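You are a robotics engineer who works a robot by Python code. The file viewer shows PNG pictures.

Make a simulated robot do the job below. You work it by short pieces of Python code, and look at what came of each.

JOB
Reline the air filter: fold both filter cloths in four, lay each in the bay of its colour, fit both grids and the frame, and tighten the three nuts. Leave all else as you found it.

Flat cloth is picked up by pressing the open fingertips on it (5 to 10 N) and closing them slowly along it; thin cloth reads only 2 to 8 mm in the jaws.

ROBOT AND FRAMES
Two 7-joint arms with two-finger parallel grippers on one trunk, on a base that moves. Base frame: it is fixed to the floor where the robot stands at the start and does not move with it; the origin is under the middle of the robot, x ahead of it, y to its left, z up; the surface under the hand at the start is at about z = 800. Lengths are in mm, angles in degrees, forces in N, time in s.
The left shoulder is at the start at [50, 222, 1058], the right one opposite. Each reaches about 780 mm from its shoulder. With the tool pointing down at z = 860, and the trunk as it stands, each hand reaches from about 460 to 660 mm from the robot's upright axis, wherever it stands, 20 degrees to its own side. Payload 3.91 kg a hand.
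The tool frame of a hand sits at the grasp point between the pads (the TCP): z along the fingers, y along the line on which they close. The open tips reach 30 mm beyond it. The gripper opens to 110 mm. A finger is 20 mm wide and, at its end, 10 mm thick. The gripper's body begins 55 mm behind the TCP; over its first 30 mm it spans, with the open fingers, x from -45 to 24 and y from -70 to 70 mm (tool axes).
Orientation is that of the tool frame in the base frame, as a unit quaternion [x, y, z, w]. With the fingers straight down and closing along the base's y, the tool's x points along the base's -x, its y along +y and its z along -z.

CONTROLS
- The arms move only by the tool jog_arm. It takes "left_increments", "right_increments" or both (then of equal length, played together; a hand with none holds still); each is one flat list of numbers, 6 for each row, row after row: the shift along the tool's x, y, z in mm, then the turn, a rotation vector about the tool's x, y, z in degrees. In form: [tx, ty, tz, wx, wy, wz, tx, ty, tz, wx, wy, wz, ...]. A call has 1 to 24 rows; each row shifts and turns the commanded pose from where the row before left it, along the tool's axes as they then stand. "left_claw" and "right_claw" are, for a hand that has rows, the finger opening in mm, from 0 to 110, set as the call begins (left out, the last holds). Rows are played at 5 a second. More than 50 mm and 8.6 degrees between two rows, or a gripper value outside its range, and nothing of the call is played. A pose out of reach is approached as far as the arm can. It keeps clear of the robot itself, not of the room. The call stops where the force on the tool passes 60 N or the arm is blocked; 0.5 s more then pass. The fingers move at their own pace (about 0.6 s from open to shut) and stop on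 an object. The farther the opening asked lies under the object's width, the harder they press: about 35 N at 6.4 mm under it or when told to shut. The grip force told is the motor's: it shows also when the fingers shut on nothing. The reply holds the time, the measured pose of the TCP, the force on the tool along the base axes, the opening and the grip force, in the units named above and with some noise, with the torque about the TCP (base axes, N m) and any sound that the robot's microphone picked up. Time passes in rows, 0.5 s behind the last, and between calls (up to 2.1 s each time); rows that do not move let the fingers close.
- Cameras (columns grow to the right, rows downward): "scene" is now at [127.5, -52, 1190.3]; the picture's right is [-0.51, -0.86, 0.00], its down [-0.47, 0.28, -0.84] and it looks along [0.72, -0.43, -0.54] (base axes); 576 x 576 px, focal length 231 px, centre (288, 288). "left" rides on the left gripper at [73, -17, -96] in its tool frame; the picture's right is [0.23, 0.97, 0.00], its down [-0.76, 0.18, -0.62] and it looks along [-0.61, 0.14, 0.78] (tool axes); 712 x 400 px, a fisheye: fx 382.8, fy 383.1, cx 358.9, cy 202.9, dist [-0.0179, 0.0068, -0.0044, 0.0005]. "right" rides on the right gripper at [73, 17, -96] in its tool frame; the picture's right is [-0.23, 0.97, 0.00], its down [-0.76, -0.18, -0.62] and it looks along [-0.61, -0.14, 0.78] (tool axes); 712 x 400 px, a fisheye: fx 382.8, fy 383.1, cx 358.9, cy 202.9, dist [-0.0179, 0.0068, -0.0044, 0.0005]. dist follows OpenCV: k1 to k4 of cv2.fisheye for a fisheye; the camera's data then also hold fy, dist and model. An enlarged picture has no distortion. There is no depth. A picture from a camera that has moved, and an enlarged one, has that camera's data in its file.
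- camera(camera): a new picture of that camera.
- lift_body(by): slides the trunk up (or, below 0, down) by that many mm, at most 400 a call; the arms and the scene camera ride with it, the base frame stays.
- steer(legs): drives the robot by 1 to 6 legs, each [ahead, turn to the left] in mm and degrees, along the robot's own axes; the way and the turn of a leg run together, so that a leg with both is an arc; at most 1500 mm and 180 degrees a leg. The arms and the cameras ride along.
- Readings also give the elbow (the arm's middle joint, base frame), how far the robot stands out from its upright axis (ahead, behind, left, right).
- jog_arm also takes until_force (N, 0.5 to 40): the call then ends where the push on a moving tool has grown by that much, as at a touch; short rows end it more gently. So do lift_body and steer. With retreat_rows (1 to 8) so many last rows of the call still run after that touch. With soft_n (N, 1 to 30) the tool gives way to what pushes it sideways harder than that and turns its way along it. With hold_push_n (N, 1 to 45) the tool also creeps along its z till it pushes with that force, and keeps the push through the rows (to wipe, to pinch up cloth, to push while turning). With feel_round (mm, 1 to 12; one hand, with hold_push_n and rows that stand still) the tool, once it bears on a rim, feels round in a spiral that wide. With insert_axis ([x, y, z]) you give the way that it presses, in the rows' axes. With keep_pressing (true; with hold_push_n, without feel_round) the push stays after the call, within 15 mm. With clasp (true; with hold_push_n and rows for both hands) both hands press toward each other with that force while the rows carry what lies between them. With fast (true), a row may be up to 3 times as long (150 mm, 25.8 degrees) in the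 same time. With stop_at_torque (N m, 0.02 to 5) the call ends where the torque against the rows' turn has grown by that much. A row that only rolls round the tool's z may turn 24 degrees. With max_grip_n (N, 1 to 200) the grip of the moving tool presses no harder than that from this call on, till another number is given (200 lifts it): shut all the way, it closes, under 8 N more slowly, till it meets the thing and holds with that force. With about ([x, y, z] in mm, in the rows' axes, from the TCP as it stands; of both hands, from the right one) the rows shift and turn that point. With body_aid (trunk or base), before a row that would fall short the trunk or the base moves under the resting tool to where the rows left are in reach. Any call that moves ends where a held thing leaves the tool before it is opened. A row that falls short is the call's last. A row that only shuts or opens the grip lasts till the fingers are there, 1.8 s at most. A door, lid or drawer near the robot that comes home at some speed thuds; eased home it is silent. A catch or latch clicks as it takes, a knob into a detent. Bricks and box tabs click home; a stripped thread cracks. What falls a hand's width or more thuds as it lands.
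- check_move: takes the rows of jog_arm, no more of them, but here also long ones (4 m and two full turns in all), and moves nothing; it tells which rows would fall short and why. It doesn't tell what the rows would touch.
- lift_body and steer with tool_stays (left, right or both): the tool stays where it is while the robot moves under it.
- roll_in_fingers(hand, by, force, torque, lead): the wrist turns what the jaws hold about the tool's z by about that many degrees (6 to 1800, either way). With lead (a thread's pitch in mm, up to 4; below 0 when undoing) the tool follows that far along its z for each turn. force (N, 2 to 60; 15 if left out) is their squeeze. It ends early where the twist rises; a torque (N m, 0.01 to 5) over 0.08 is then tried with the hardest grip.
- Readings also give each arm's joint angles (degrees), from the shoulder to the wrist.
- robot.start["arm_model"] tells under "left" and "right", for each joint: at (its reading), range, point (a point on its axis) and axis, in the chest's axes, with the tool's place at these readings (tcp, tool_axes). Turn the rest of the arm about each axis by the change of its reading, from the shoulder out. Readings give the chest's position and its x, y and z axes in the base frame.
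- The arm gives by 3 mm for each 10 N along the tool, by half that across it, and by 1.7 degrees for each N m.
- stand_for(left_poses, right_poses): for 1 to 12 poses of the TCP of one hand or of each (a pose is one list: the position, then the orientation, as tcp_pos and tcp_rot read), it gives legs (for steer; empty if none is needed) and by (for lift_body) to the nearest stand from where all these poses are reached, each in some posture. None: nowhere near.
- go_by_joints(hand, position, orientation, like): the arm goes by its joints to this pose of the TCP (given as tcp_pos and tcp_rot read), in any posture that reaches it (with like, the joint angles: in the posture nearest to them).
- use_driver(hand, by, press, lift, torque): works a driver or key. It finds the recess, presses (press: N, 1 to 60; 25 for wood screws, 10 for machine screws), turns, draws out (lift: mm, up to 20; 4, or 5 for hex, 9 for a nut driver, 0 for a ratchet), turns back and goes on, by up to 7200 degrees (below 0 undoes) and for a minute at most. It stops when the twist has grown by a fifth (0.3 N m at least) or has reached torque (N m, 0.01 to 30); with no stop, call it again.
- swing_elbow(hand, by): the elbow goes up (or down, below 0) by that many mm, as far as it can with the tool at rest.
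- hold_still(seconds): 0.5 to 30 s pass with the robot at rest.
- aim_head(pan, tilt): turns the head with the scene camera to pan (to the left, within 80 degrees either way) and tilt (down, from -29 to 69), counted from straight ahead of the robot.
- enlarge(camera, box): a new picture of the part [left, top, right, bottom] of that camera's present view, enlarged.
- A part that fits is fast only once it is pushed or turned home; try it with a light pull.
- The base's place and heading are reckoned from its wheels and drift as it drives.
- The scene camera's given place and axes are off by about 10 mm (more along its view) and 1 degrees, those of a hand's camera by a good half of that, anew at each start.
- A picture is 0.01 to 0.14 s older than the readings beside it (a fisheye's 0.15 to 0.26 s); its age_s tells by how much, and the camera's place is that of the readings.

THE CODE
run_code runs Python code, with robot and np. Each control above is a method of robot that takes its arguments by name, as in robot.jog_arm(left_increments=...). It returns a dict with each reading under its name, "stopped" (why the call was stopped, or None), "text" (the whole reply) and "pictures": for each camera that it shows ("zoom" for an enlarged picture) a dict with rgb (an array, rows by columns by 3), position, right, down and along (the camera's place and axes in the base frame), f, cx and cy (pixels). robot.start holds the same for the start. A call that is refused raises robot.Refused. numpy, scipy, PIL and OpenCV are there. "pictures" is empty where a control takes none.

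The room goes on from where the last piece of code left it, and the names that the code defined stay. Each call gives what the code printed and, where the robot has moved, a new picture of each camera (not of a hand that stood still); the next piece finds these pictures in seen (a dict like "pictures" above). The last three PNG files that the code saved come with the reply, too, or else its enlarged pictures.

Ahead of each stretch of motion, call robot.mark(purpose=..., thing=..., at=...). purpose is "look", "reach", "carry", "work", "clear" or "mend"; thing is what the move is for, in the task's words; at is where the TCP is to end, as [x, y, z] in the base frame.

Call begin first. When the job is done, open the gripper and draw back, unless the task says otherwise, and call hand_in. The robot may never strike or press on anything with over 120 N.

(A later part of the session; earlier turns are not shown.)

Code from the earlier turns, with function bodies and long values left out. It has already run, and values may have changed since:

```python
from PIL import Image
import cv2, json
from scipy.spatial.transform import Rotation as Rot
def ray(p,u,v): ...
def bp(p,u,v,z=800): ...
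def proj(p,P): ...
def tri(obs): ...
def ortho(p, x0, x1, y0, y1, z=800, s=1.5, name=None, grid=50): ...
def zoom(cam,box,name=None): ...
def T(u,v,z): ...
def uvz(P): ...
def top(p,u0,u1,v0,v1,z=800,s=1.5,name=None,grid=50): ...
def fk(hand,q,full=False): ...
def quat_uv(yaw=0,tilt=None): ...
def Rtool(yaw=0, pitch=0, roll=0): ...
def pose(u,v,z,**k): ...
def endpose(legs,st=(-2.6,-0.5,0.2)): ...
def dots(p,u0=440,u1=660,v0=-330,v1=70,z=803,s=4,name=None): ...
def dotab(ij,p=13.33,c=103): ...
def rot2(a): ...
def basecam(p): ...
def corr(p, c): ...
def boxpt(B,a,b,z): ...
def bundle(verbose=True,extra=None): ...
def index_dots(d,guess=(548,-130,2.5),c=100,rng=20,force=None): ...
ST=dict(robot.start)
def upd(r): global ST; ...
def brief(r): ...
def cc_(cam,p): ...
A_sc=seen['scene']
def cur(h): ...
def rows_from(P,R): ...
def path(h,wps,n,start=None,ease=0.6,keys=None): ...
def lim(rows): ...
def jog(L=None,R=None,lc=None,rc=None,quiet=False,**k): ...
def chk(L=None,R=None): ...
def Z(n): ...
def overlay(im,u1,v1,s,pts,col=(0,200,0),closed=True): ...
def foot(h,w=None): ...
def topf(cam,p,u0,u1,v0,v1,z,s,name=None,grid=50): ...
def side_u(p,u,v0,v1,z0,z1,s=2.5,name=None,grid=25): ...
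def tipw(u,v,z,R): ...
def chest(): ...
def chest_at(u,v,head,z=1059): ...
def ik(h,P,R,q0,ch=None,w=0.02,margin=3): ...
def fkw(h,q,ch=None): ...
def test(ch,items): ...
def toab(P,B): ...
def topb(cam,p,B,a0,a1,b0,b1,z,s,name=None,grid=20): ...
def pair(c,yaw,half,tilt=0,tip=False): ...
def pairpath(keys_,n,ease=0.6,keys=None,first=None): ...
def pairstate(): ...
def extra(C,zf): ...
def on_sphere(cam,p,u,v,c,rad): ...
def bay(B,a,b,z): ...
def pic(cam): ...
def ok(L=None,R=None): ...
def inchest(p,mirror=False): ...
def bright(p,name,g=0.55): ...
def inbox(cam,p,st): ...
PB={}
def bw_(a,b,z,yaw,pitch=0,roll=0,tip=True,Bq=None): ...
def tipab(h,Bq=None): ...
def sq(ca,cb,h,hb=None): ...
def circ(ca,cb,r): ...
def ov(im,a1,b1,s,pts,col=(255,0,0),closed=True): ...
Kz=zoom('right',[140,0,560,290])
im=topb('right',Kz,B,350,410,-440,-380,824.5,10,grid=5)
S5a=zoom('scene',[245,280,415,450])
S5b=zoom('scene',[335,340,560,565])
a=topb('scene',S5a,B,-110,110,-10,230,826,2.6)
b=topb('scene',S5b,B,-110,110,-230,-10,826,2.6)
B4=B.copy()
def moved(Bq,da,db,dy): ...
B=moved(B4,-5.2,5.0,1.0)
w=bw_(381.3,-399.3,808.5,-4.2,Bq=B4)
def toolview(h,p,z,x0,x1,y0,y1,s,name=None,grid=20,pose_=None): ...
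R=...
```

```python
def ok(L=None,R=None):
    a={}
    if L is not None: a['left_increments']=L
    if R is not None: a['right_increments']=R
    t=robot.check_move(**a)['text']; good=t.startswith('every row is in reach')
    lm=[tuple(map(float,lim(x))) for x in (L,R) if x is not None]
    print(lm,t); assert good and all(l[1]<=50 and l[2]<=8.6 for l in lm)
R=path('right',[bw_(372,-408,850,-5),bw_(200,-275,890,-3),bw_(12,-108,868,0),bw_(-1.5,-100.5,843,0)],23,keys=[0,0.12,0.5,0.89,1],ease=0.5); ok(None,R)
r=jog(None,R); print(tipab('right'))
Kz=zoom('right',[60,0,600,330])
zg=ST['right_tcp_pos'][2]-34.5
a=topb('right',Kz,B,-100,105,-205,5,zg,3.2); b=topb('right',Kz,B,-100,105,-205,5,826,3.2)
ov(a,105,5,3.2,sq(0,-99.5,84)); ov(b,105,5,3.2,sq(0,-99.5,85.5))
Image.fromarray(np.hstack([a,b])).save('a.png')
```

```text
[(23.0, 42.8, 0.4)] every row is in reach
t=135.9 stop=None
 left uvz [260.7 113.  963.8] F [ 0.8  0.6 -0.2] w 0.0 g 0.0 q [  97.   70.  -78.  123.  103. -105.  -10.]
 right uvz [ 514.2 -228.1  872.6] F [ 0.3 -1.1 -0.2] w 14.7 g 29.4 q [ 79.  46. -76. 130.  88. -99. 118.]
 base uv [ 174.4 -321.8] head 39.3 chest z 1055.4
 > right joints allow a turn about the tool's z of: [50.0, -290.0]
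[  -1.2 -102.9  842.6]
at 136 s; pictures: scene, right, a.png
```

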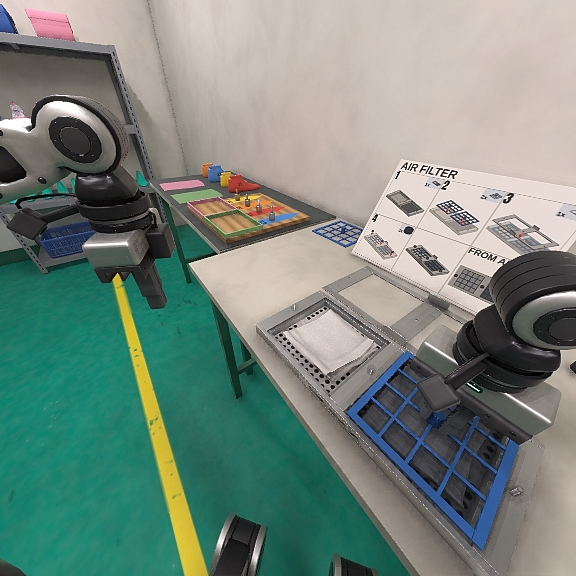

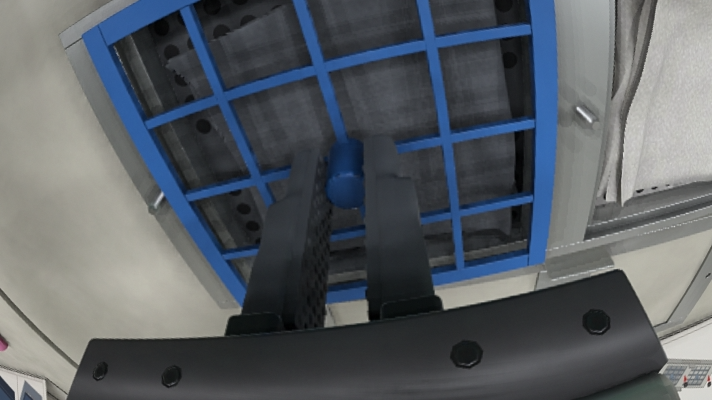

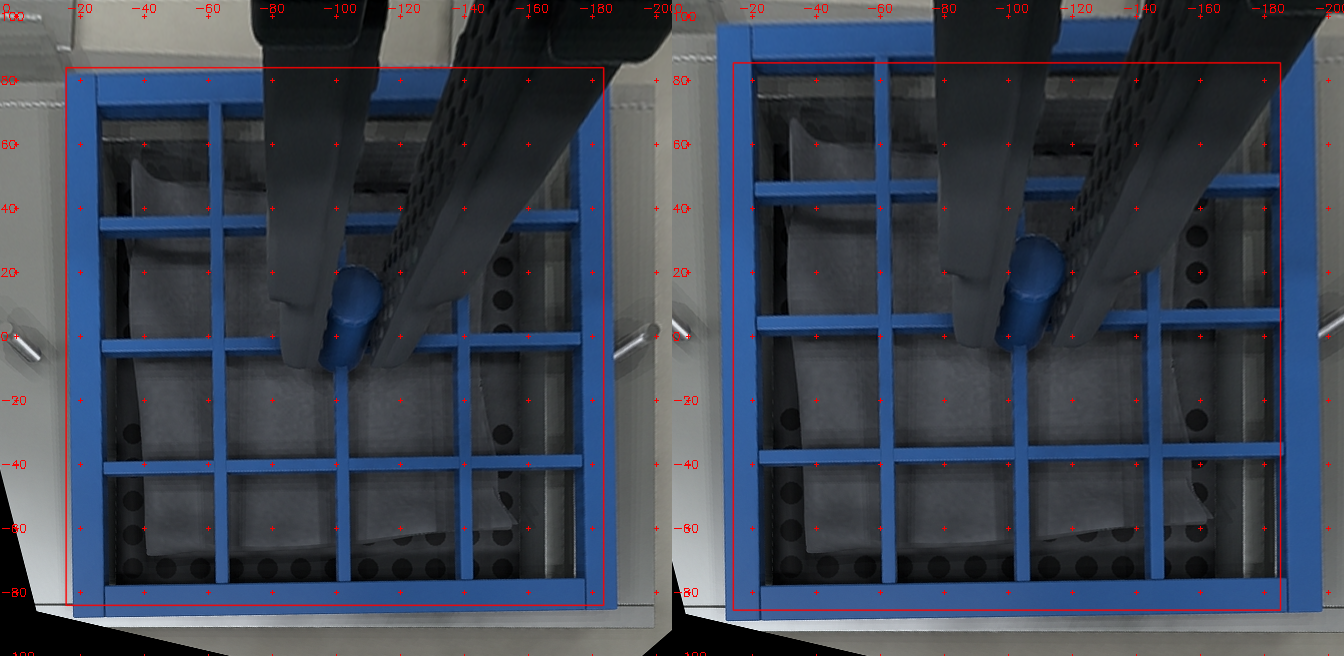

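```python
def rel(h,da,db,dz,dyaw=0,n=3):
    P,R_=cur(h); d=boxpt(B,da,db,dz)-boxpt(B,0,0,0)
    t=np.linspace(0,1,n+1)
    return rows_from([P+d*s for s in t],[Rot.from_euler('z',dyaw*s,degrees=True)*R_ for s in t])
r=jog(None,rel('right',2.3,2.9,-6,-0.5,3)); print(tipab('right'))
Kz=zoom('right',[60,0,620,330])
zg=ST['right_tcp_pos'][2]-34.0
a=topb('right',Kz,B,-100,105,-215,15,zg,3.0); b=topb('right',Kz,B,-100,105,-215,15,840,3.0)
ov(a,105,15,3.0,sq(0,-99.5,84)); ov(b,105,15,3.0,circ(0,0,3)); ov(b,105,15,3.0,circ(0,-199,3))
Image.fromarray(np.hstack([a,b])).save('a.png')
Sz=zoom('scene',[335,340,560,565],'b.png')
```

```text
t=136.8 stop=None
 left uvz [260.7 113.  963.7] F [-0.9  0.6 -0.1] w 0.0 g 0.2 q [  97.   70.  -78.  123.  103. -105.  -10.]
 right uvz [ 515.1 -225.6  866.4] F [-0.1  0.3 -0.6] w 14.7 g 29.7 q [ 78.  46. -77. 129.  86. -99. 118.]
 base uv [ 174.4 -321.8] head 39.3 chest z 1055.4
 > right joints allow a turn about the tool's z of: [50.0, -290.0]
[  -0.2 -100.5  836.4]
at 137 s; pictures: scene, right, a.png, b.png
```

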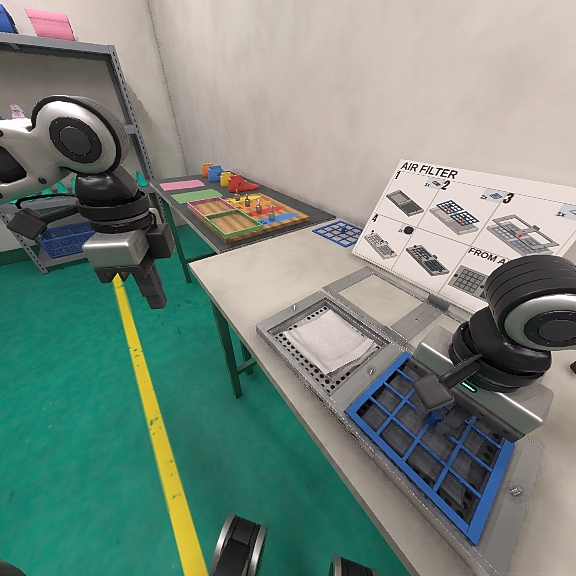

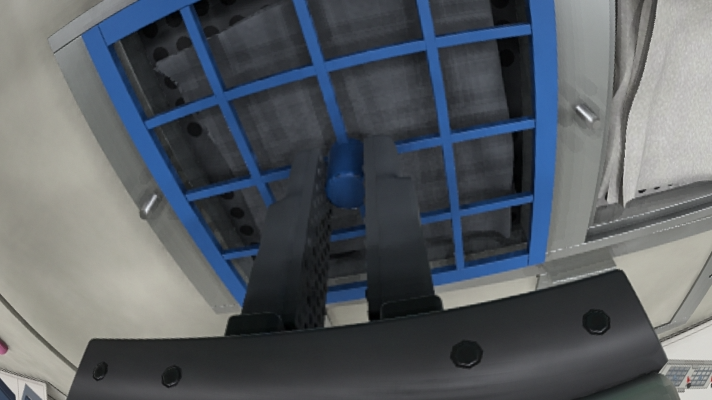

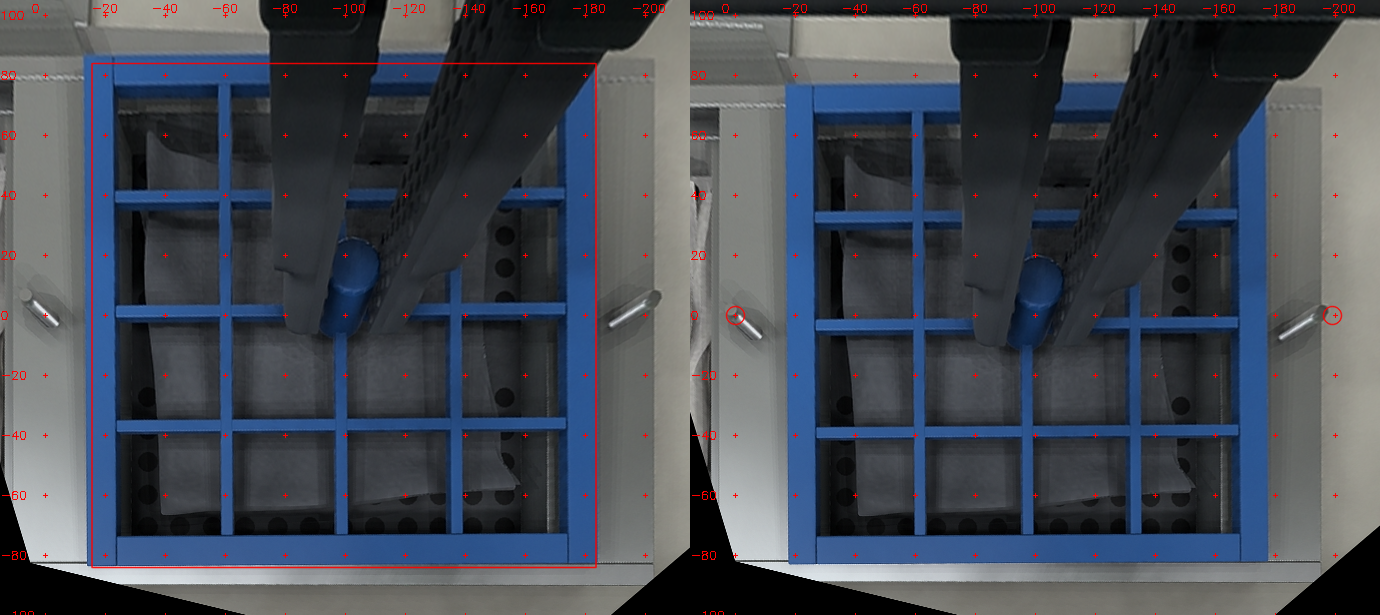

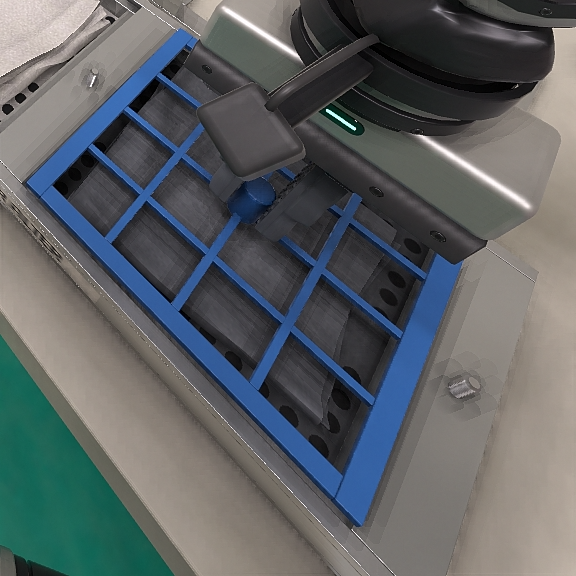

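```python
robot.mark(purpose='carry',thing='grid for the grey bay',at=list(T(*bw_(1,-100,829,0)[0])))
r=jog(None,rel('right',1.3,0.1,-1,-0.2,1)+[0,0,2,0,0,0]*6,until_force=4); print(tipab('right'))
Kz=zoom('right',[60,0,620,330])
a=topb('right',Kz,B,-100,105,-215,15,825,4.0,'a.png')
Sz=zoom('scene',[335,340,560,565],'b.png')
```

```text
t=138.7 stop=stopped in row 7 (right hand): the force on the tool changed by as much as was asked; the commanded pose now lies on the row's line, as far along as the tool got
 left uvz [260.6 112.9 963.6] F [ 0.7 -0.1 -0.6] w 0.0 g 0.0 q [  97.   70.  -78.  123.  103. -105.  -10.]
 right uvz [ 517.4 -224.3  858.9] F [ 0.3 -1.1  0.3] w 14.7 g 29.4 q [ 77.  46. -78. 129.  85. -98. 118.]
 base uv [ 174.4 -321.8] head 39.3 chest z 1055.4
 > right joints allow a turn about the tool's z of: [50.0, -290.0] | stopped in row 7 (right hand): the force on the tool changed by as much as was asked; the commanded pose now lies on the row's line, as far along as the tool got
[  2.2 -99.2 828.9]
at 139 s; pictures: scene, right, a.png, b.png
```

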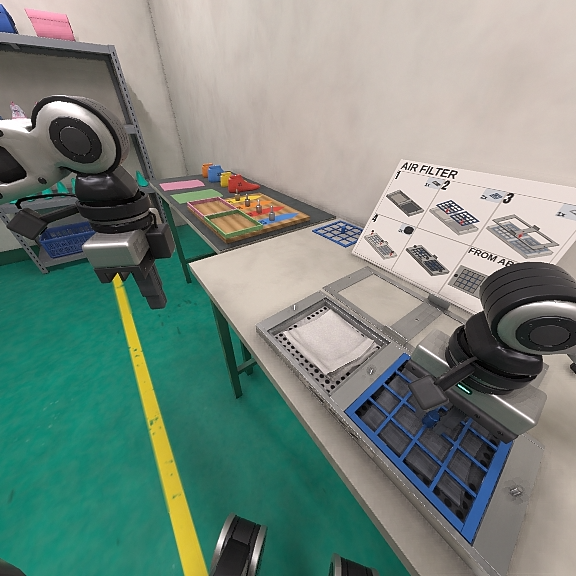

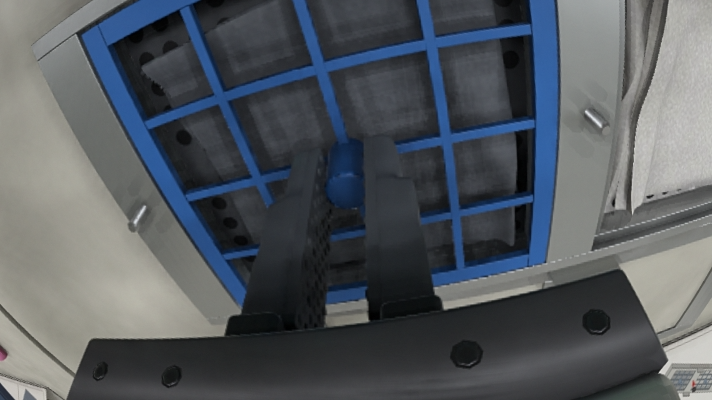

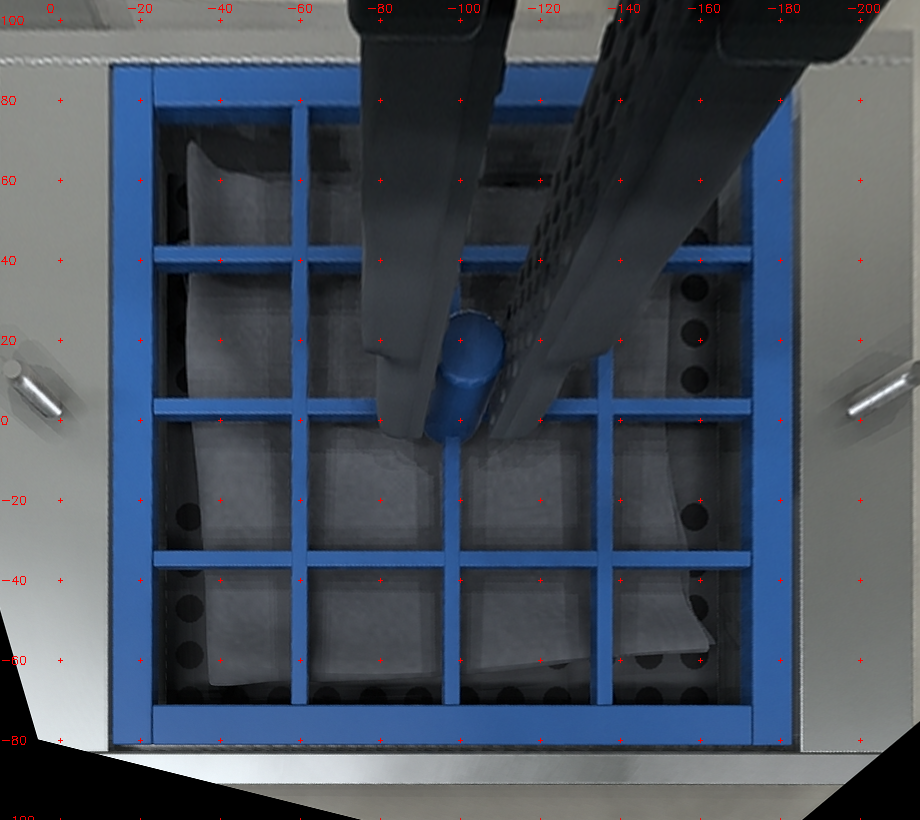

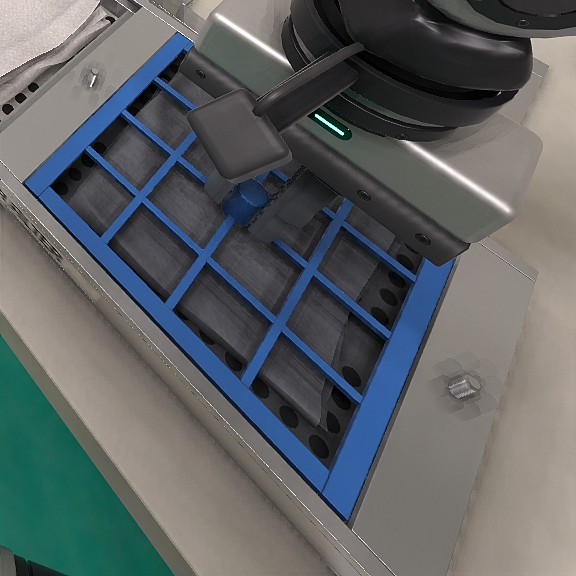

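```python
B=moved(B,2.5,0.7,0.1)
robot.mark(purpose='clear',thing='grid for the grey bay',at=list(T(*bw_(60,-190,915,-20)[0])))
R=Z(1)+path('right',[bw_(0,-100,865,0),bw_(60,-200,915,-25)],8); ok(None,R)
r=jog(None,R,None,40)
G1=zoom('scene',[335,340,560,565],'a.png')
print(toab(ST['chest position'],B))
robot.mark(purpose='reach',thing='grid for the white bay',at=list(boxpt(B,439,430,880)))
r=upd(robot.steer(legs=[[0,51],[420,0]])); brief(r); print(r['text'].split('head pan')[1]); print(toab(ST['chest position'],B),tipab('right'))
```

```text
[(9.0, 29.5, 5.1)] every row is in reach
t=141.2 stop=None
 left uvz [260.6 113.2 963.6] F [ 0.4 -0.1  0.1] w 0.0 g 0.1 q [  97.   70.  -78.  123.  103. -105.  -10.]
 right uvz [ 584.3 -320.4  945.4] F [ 0.4 -0.7  0. ] w 39.7 g 0.0 q [  88.   70.  -70.  130.  102. -104.  123.]
 base uv [ 174.4 -321.8] head 39.3 chest z 1055.8
 > right joints allow a turn about the tool's z of: [50.0, -290.0]
[-350.  -176.3 1055.8]
t=146.2 stop=None
 left uvz [-129.1  438.4  962.6] F [-0.4 -0.5  0.8] w 0.0 g 0.0 q [  97.   70.  -77.  123.  103. -105.  -10.]
 right uvz [408.2 431.  945.6] F [ 0.2 -0.9 -0.2] w 39.7 g 0.1 q [  88.   69.  -70.  130.  102. -104.  123.]
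 base uv [157.8 105.9] head 91.5 chest z 1055.8
, tilt: [15.1, 37.9]
[-337.9  249.2 1055.8] [-70.9 560.4 915.6]
at 146 s; pictures: scene, right, left, a.png
```

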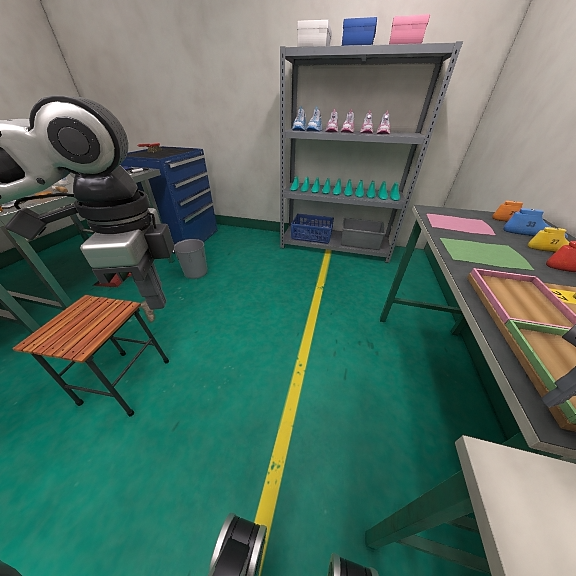

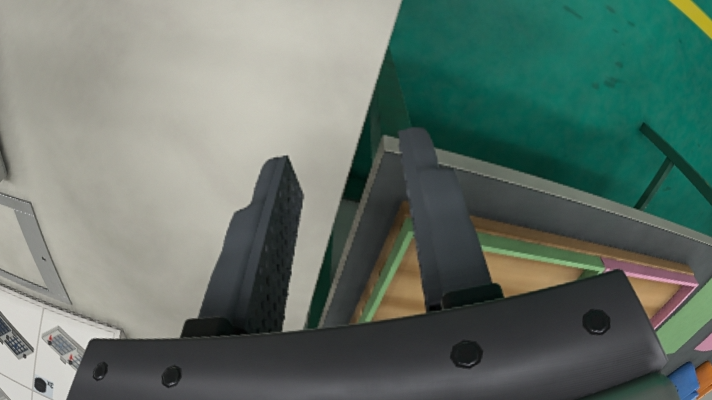

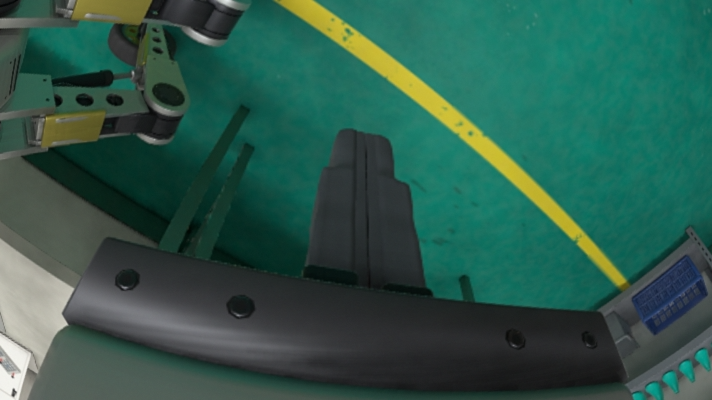

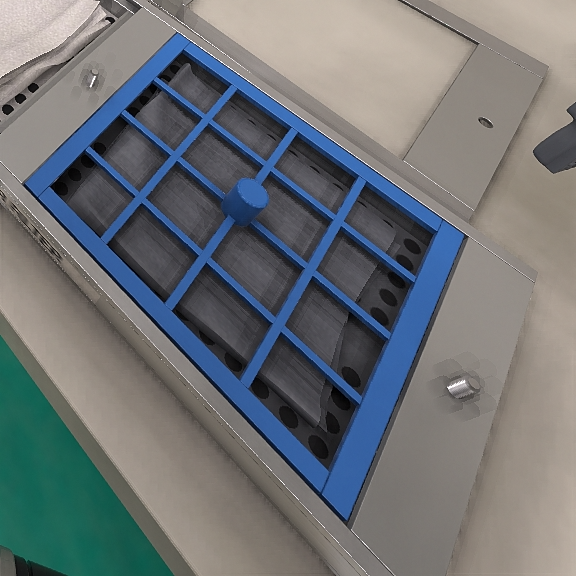

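```python
ref=[bp(inbox('scene',A_sc,1),47,506,801),PB['holeL'],bp(inbox('scene',A_sc,1),200,531,801)]
now=[toab(bp(cc_('scene',seen['scene']),463,436,801),B),toab(bp(cc_('right',seen['right']),45,259,804),B)]
print(ref,now,toab(bp(cc_('scene',seen['scene']),515,572,801),B))
def fit2(ref,now):
    ref=np.array(ref)[:,:2]; now=np.array(now)[:,:2]; a=ref-ref.mean(0); b=now-now.mean(0)
    th=np.degrees(np.arctan2((a[:,0]*b[:,1]-a[:,1]*b[:,0]).sum(),(a*b).sum())); t=now.mean(0)-rot2(th)@ref.mean(0)
    return t[0],t[1],th,np.round(ref@rot2(th).T+t-now,1).tolist()
f=fit2(ref[:2],now); print(f)
B5=B.copy(); B=moved(B,*f[:3]); print(B,toab(ST['chest position'],B),tipab('right'))
R=path('right',[bw_(150,470,925,-12),bw_(330,440,900,-3),bw_(432,430,850,0)],19); chk(None,R)
```

```text
[array([-106.6,  568.5,  801. ]), array([221.1, 218. , 803.5]), array([-122.4,  372.1,  801. ])] [array([-129.5,  576.5,  801. ]), array([208.7, 239.9, 804. ])] [-121.2  448.   801. ]
(np.float64(-3.51121758530892), np.float64(13.121384032626395), np.float64(2.058911921248641), [[-1.0, 0.9], [1.0, -0.9]])
[ 507.8 -111.5    5.4] [-325.7  247.9 1055.8] [-47.7 549.4 915.6]
[(19, np.float64(36.7), np.float64(6.0))] every row is in reach
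at 146 s; pictures: scene
```

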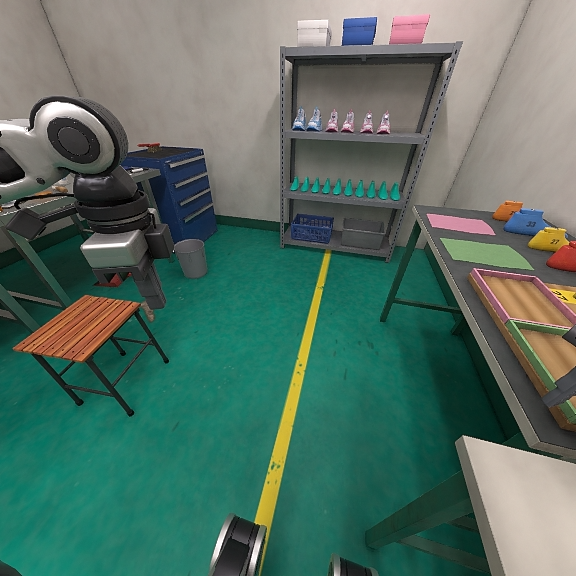

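```python
ok(None,R)
robot.mark(purpose='reach',thing='grid for the white bay',at=list(T(*bw_(432,430,850,0)[0])))
r=jog(None,R,None,42)
Kz=zoom('right',[140,0,560,290])
im=topb('right',Kz,B,340,540,330,535,804.5,4); Image.fromarray(im).save('a.png')
im=topb('right',Kz,B,410,470,400,460,824.5,10,grid=5); Image.fromarray(im).save('b.png')
print(tipab('right'))
```

```text
[(19.0, 36.7, 6.0)] every row is in reach
t=150.4 stop=None
 left uvz [-130.5  440.1  961.8] F [-0.8 -0.6 -0.3] w 0.0 g 0.1 q [  97.   70.  -78.  123.  103. -105.  -10.]
 right uvz [897.3 358.2 880.4] F [-0.  -0.5  0.4] w 41.8 g 0.1 q [ 80.  94. -79.  47.  89. -92.  39.]
 base uv [156.9 106.1] head 91.9 chest z 1058.7
 > right joints allow a turn about the tool's z of: [130.0, -210.0]
[432.4 430.7 850.4]
at 150 s; pictures: scene, right, a.png, b.png
```

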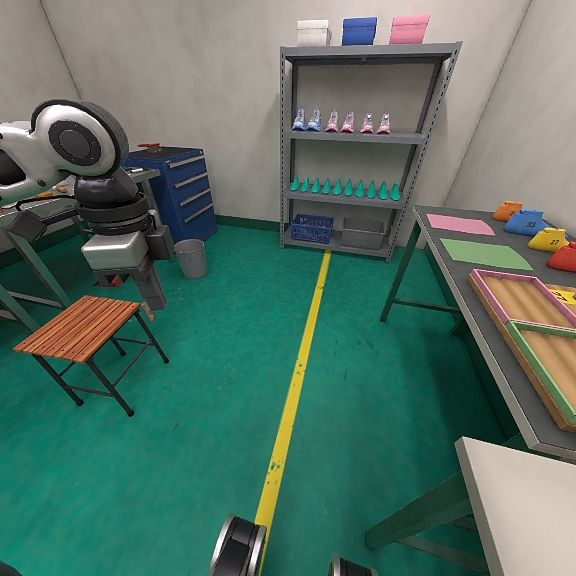

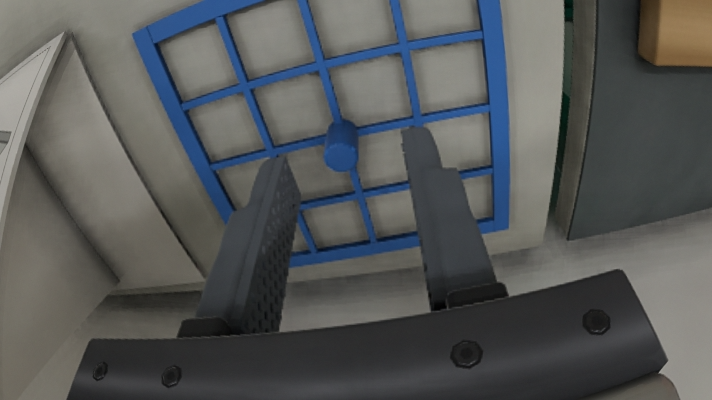

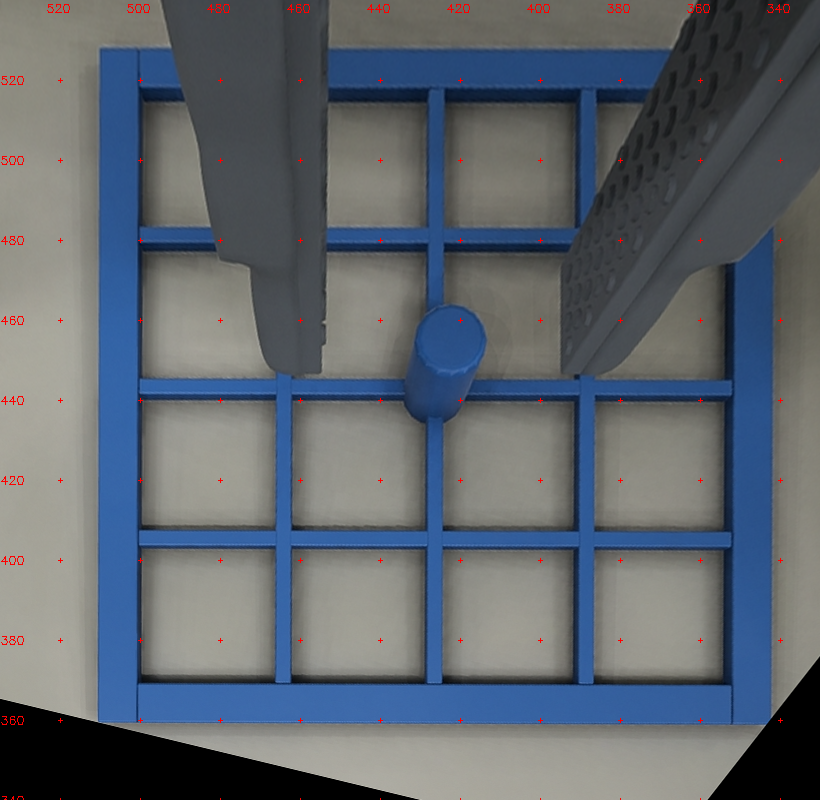

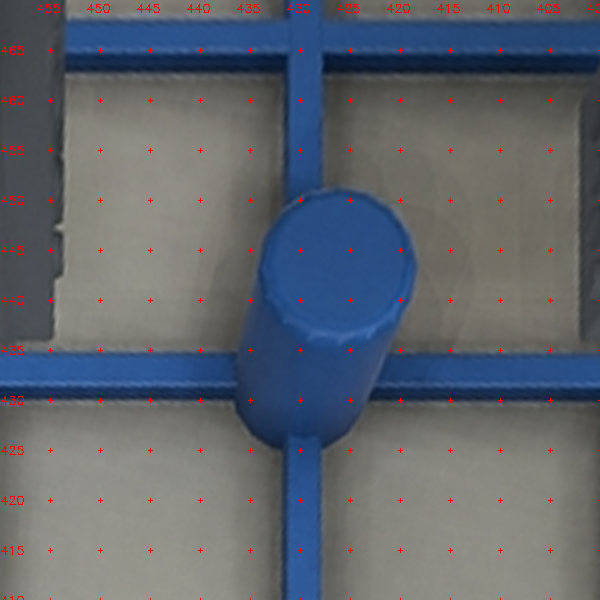

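```python
w=bw_(443.5,426.3,808.5,-0.2)
R=path('right',[bw_(443,426.5,830,-0.2),w],6); ok(None,R)
robot.mark(purpose='reach',thing='grid for the white bay',at=list(T(*w[0])))
r=jog(None,R,None,36,until_force=6,quiet=True); print(tipab('right'),r['stopped'])
r=jog(None,Z(5),None,0,max_grip_n=30); assert 12<r['right_gripper_width']<17
robot.mark(purpose='carry',thing='grid for the white bay',at=list(T(*bw_(40,470,912,0)[0])))
R=path('right',[bw_(436,428,845,0),bw_(250,445,900,0),bw_(40,470,912,0)],18,keys=[0,0.14,0.55,1],ease=0.5); ok(None,R)
r=jog(None,R)
```

```text
[(6.0, 9.3, 0.2)] every row is in reach
[442.8 426.5 808.6] None
t=154.7 stop=None
 left uvz [-130.5  440.1  961.8] F [-0.1 -0.6  0.8] w 0.0 g 0.0 q [  97.   70.  -78.  123.  103. -105.  -10.]
 right uvz [908.1 355.3 838.6] F [-0.9 -0.2 -0.3] w 14.8 g 29.3 q [ 75.  91. -84.  41.  97. -84.  36.]
 base uv [156.9 106.1] head 91.9 chest z 1058.7
 > right joints allow a turn about the tool's z of: [130.0, -200.0]
[(18.0, 41.1, 0.2)] every row is in reach
t=158.8 stop=None
 left uvz [-130.4  440.1  961.8] F [-0.7 -0.1 -1.4] w 0.0 g 0.0 q [  97.   70.  -77.  123.  103. -105.  -10.]
 right uvz [502.  362.9 943.8] F [ 0.5 -0.6 -0.1] w 14.8 g 29.7 q [  87.   99.  -68.  138.  106. -102.  127.]
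 base uv [156.9 106.1] head 91.9 chest z 1055.9
 > right joints allow a turn about the tool's z of: [40.0, -300.0]
at 159 s; pictures: scene, right
```

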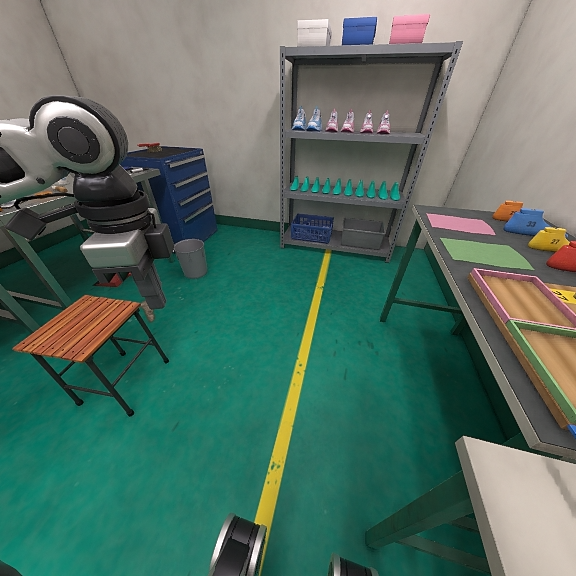

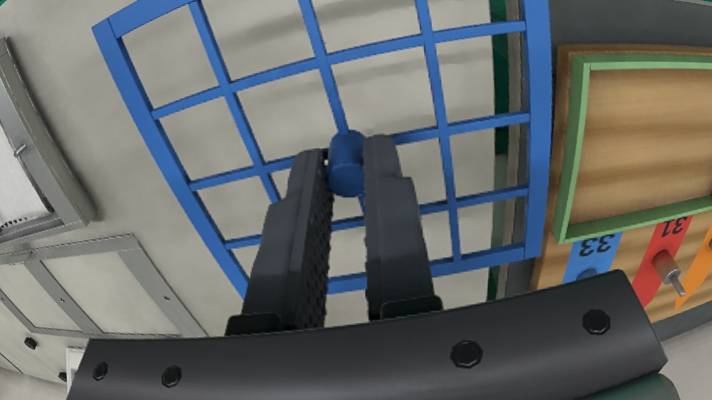

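```python
robot.mark(purpose='carry',thing='grid for the white bay',at=list(boxpt(B,12,55,942)))
r=upd(robot.steer(legs=[[-420,0]])); brief(r); print(toab(ST['chest position'],B),tipab('right'))
Kz=zoom('right',[0,0,712,330],'a.png')
```

```text
t=161.5 stop=None
 left uvz [-119.9   15.3  962.3] F [-0.9 -0.3  0.1] w 0.0 g 0.1 q [  97.   70.  -77.  123.  103. -105.  -10.]
 right uvz [512.4 -57.5 942.4] F [ 0.6 -0.6 -0.7] w 14.8 g 29.8 q [  87.   99.  -68.  138.  106. -102.  127.]
 base uv [ 174.3 -318.3] head 92.1 chest z 1055.9
[-354.  -173.6 1055.9] [  9.4  53.3 912.4]
at 162 s; pictures: scene, right, left, a.png
```

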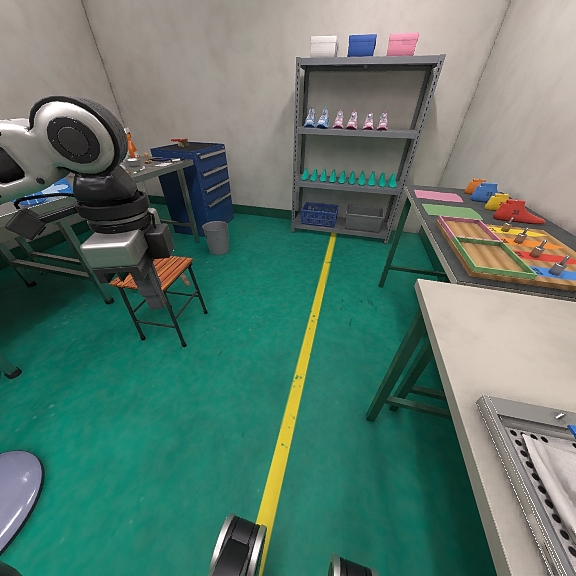

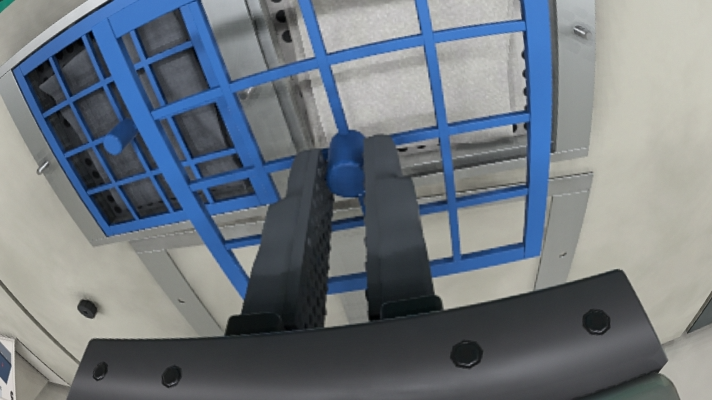

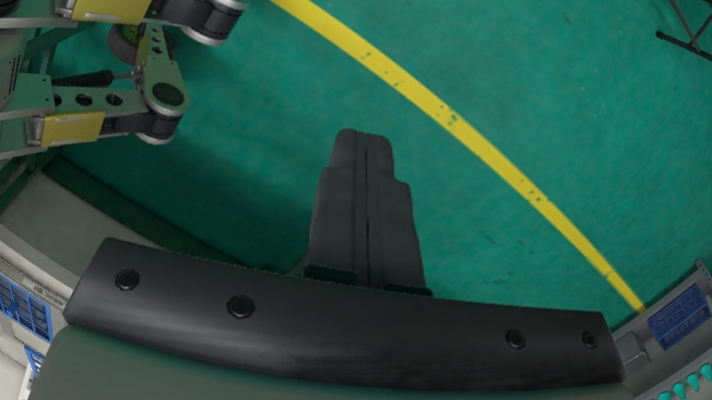

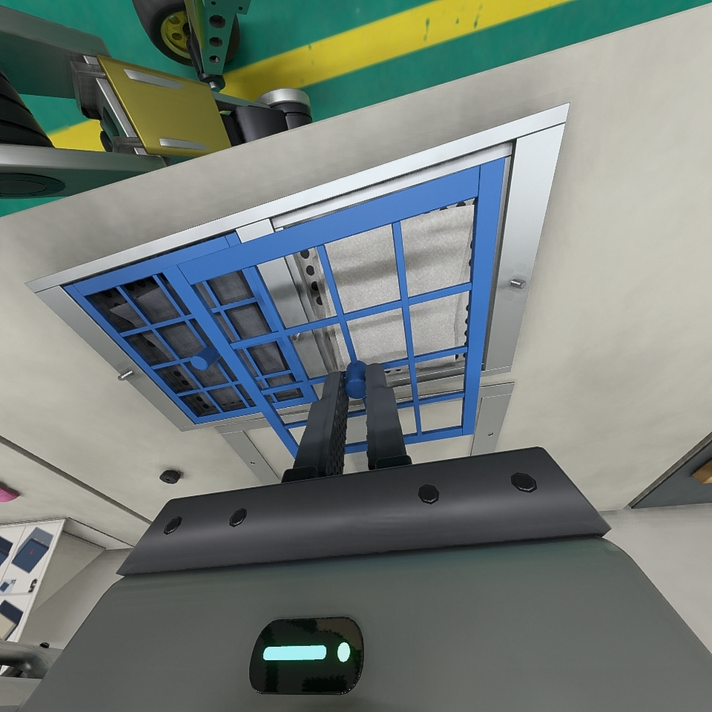

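```python
pr=cc_('right',seen['right'])
now=[toab(bp(pr,584,32,839),B),toab(bp(pr,40,171,839),B)]
f=fit2([(0,199),(0,-199)],now); print(f); B=moved(B,*f[:3])
cpos=toab(ST['chest position'],B); hd=np.degrees(np.arctan2(ST['chest axes'][0][1],ST['chest axes'][0][0]))+20-B[2]; print(cpos,hd)
fw=(-298-cpos[0])/np.cos(np.radians(40)); print(fw,cpos[1]+fw*np.sin(np.radians(40)))
```

```text
(np.float64(-6.073718706708139), np.float64(-3.7274926192775126), np.float64(-0.07044411932587943), [[0.0, 2.5], [-0.0, -2.5]])
[-347.7 -170.3 1055.9] 86.74842925580508
64.89832225062676 -128.61760204032618
at 162 s; pictures: none, as the robot has not moved
```

```python
robot.mark(purpose='carry',thing='grid for the white bay',at=list(boxpt(B,12,55,942)))
r=upd(robot.steer(legs=[[0,-47],[60,0]],tool_stays='right')); brief(r); print(r['text'].split('head pan')[1]); print(toab(ST['chest position'],B),tipab('right'))
r=upd(robot.aim_head(pan=-35,tilt=42))
Kz=zoom('right',[0,0,712,330],'a.png')
```

```text
t=171.8 stop=stopped in leg 2: the robot was blocked (the scanner: something stands in the base's way); the commanded pose is now the measured one
 left uvz [262.  150.3 962. ] F [-0.2  0.2 -0.3] w 0.0 g 0.1 q [  97.   70.  -77.  123.  103. -105.  -10.]
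 right uvz [519.3 -66.4 942.5] F [0.1 0.3 0. ] w 14.8 g 29.5 q [  89.   24.  -74.  106.   94. -105.  121.]
 base uv [ 204.6 -287.6] head 42.9 chest z 1057.2
, tilt: [15.1, 37.9]
stops so far: 1
stopped in leg 2: the robot was blocked (the scanner: something stands in the base's way); the commanded pose is now the measured one
[-315.  -145.9 1057.2] [ 21.5  47.5 912.5]
at 173 s; pictures: scene, right, left, a.png
```

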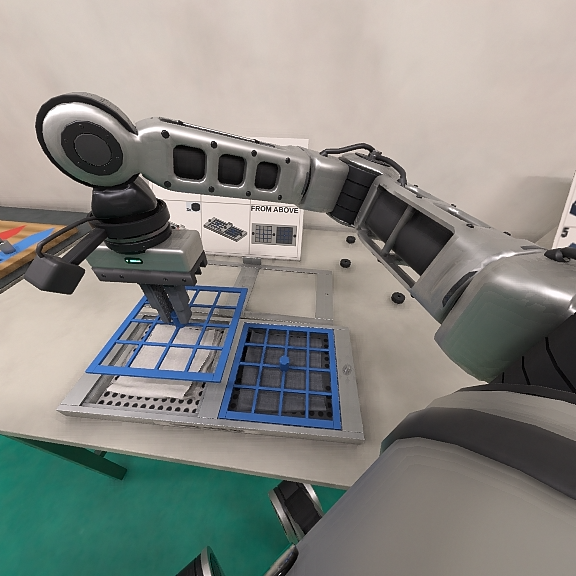

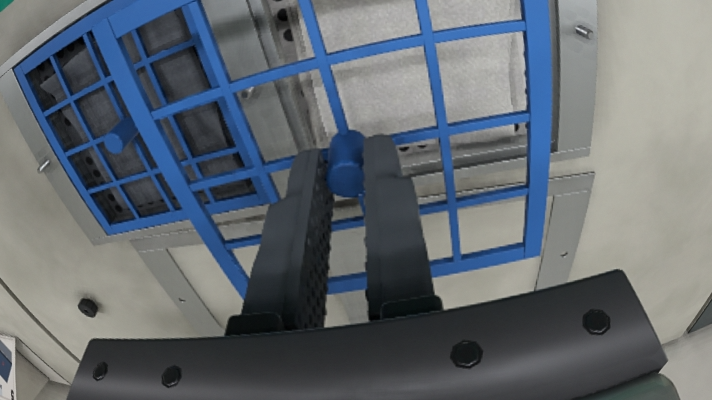

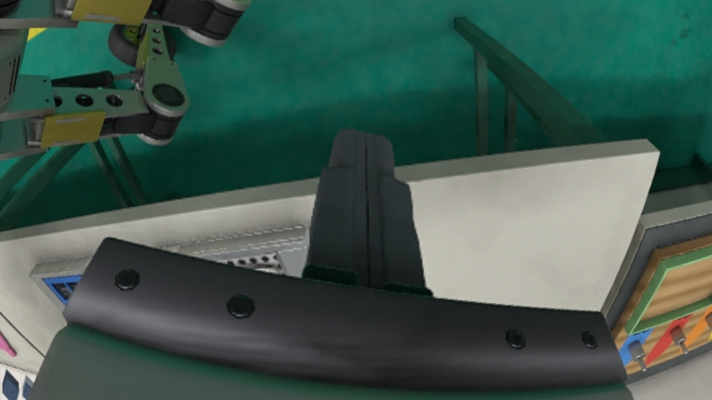

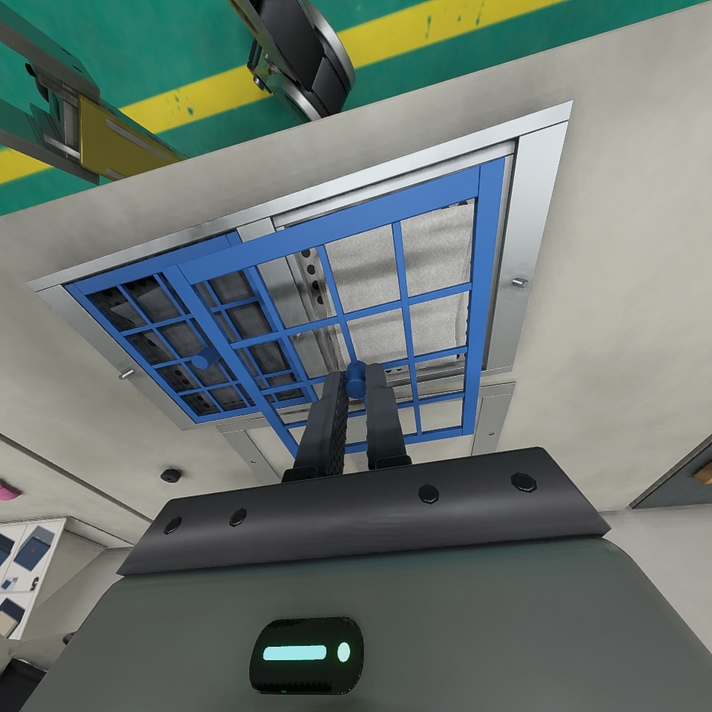

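```python
pr=cc_('right',seen['right'])
now=[toab(bp(pr,587,33,837.5),B),toab(bp(pr,42,169,837.5),B)]
f=fit2([(0,199),(0,-199)],now); print(f); B=moved(B,*f[:3])
def basepose():
    cpos=toab(ST['chest position'],B); hd=np.degrees(np.arctan2(ST['chest axes'][0][1],ST['chest axes'][0][0]))+20-B[2]; return np.array([cpos[0],cpos[1],hd])
print(basepose(),tipab('right'))
toolview('right',Kz,33.5,-100,100,-100,100,4,'a.png')
S6=zoom('scene',[50,240,380,460]); im=topb('scene',S6,B,-110,330,-240,260,824.5,2)
ov(im,330,260,2,sq(0,-99.5,85.5)); ov(im,330,260,2,sq(0,99.5,85.5)); Image.fromarray(im).save('b.png')
```

```text
(np.float64(6.060850923487823), np.float64(-8.344695022635477), np.float64(-1.5165009967989618), [[0.1, 2.0], [-0.1, -2.0]])
[-317.3 -146.    39.3] [ 14.1  56.2 912.5]
at 173 s; pictures: a.png, b.png
```

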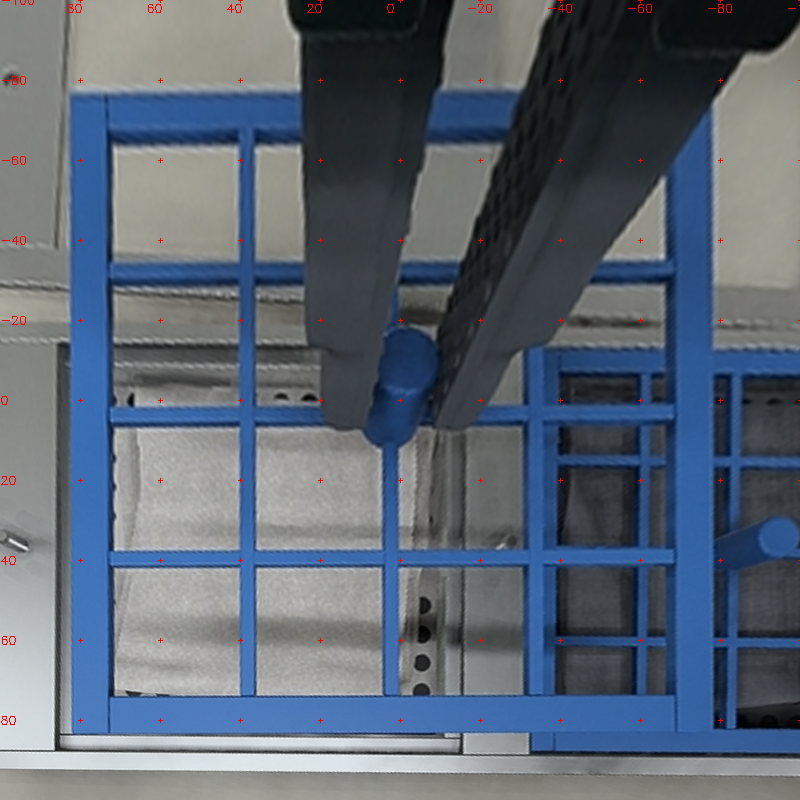

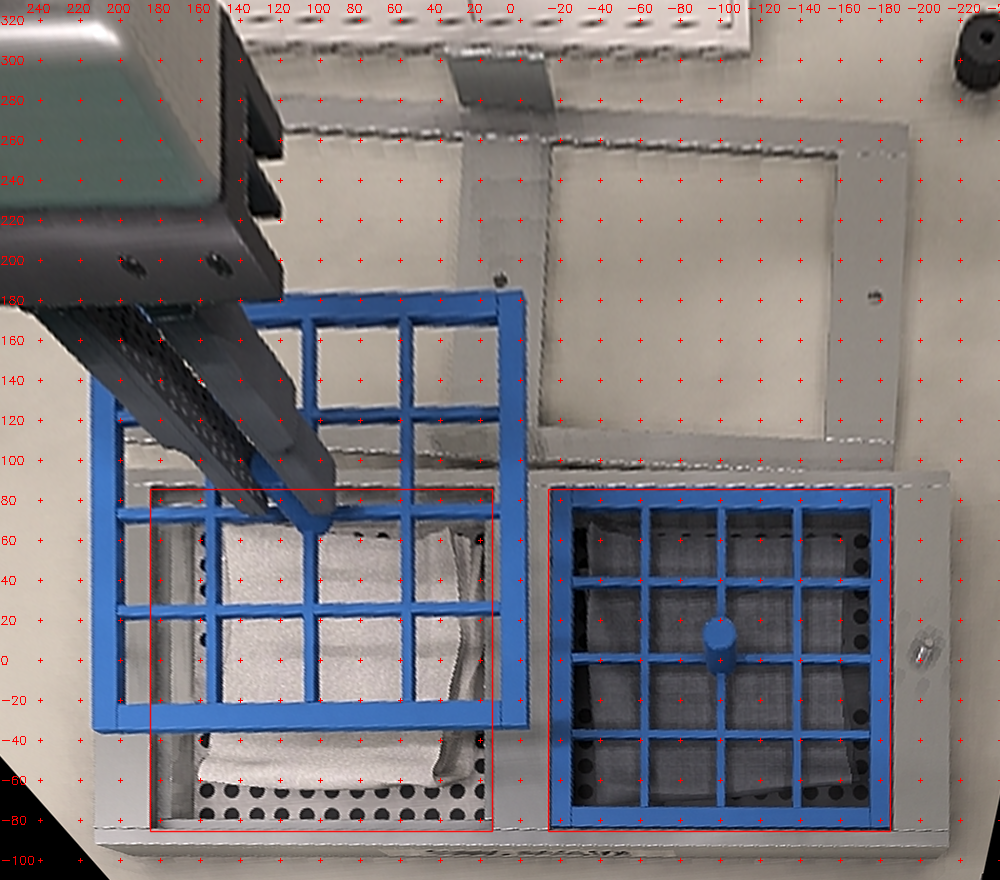

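```python
def tool_pt(h,p,u,v,z):
    P,R_=cur(h); q=cc_(h,p); o=R_.inv().apply(q['position']-P); d=R_.inv().apply(ray(q,u,v)); return o+d*(z-o[2])/d[2]
P,R_=cur('right'); oc=R_.inv().apply(cc_('right',Kz)['position']-P); print(oc)
cn=np.array([[-100+732/4,100-72/4],[-100+731/4,100-713/4],[-100+92/4,100-71/4]])
k=168/160.2; zt=oc[2]+(33.5-oc[2])*k; cn=oc[:2]+(cn-oc[:2])*k; gc=(cn[1]+cn[2])/2; print(zt,gc,cn)
# tool x = -a, tool y = +b at yaw 0
w=bw_(0+gc[0],99.5-gc[1],832+zt,0,tip=False)
R=path('right',[bw_(6,92,895,0,tip=False),w],8); ok(None,R)
robot.mark(purpose='carry',thing='grid for the white bay',at=list(T(*w[0])))
r=jog(None,R)
Kz=zoom('right',[60,0,620,330])
zg=ST['right_tcp_pos'][2]-zt
a=topb('right',Kz,B,-100,105,-15,215,zg,3.0); b=topb('right',Kz,B,-100,105,-15,215,837.5,3.0)
ov(a,105,215,3.0,sq(0,99.5,84)); ov(b,105,215,3.0,circ(0,0,3)); ov(b,105,215,3.0,circ(0,199,3))
Image.fromarray(np.hstack([a,b])).save('a.png'); print(zg)
Sz=zoom('scene',[50,280,260,450],'b.png')
```

```text
[ 73.5  23.  -90.7]
39.54528308981256 [-0.6  1. ] [[ 83.5  84.9]
 [ 83.2 -83.2]
 [-84.3  85.1]]
[(8.0, 14.0, 0.1)] every row is in reach
t=175.5 stop=None
 left uvz [262.1 150.3 962. ] F [-0.2  1.  -0.8] w 0.0 g 0.0 q [  96.   70.  -77.  124.  102. -104.  -10.]
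 right uvz [501.5 -26.  872.4] F [ 0.1 -0.6 -0.1] w 14.8 g 29.8 q [ 84.  18. -84. 100.  85. -95. 121.]
 base uv [ 204.6 -287.6] head 42.9 chest z 1062.5
 > right joints allow a turn about the tool's z of: [50.0, -290.0] | stops so far: 1
832.8547169101874
at 175 s; pictures: scene, right, a.png, b.png
```

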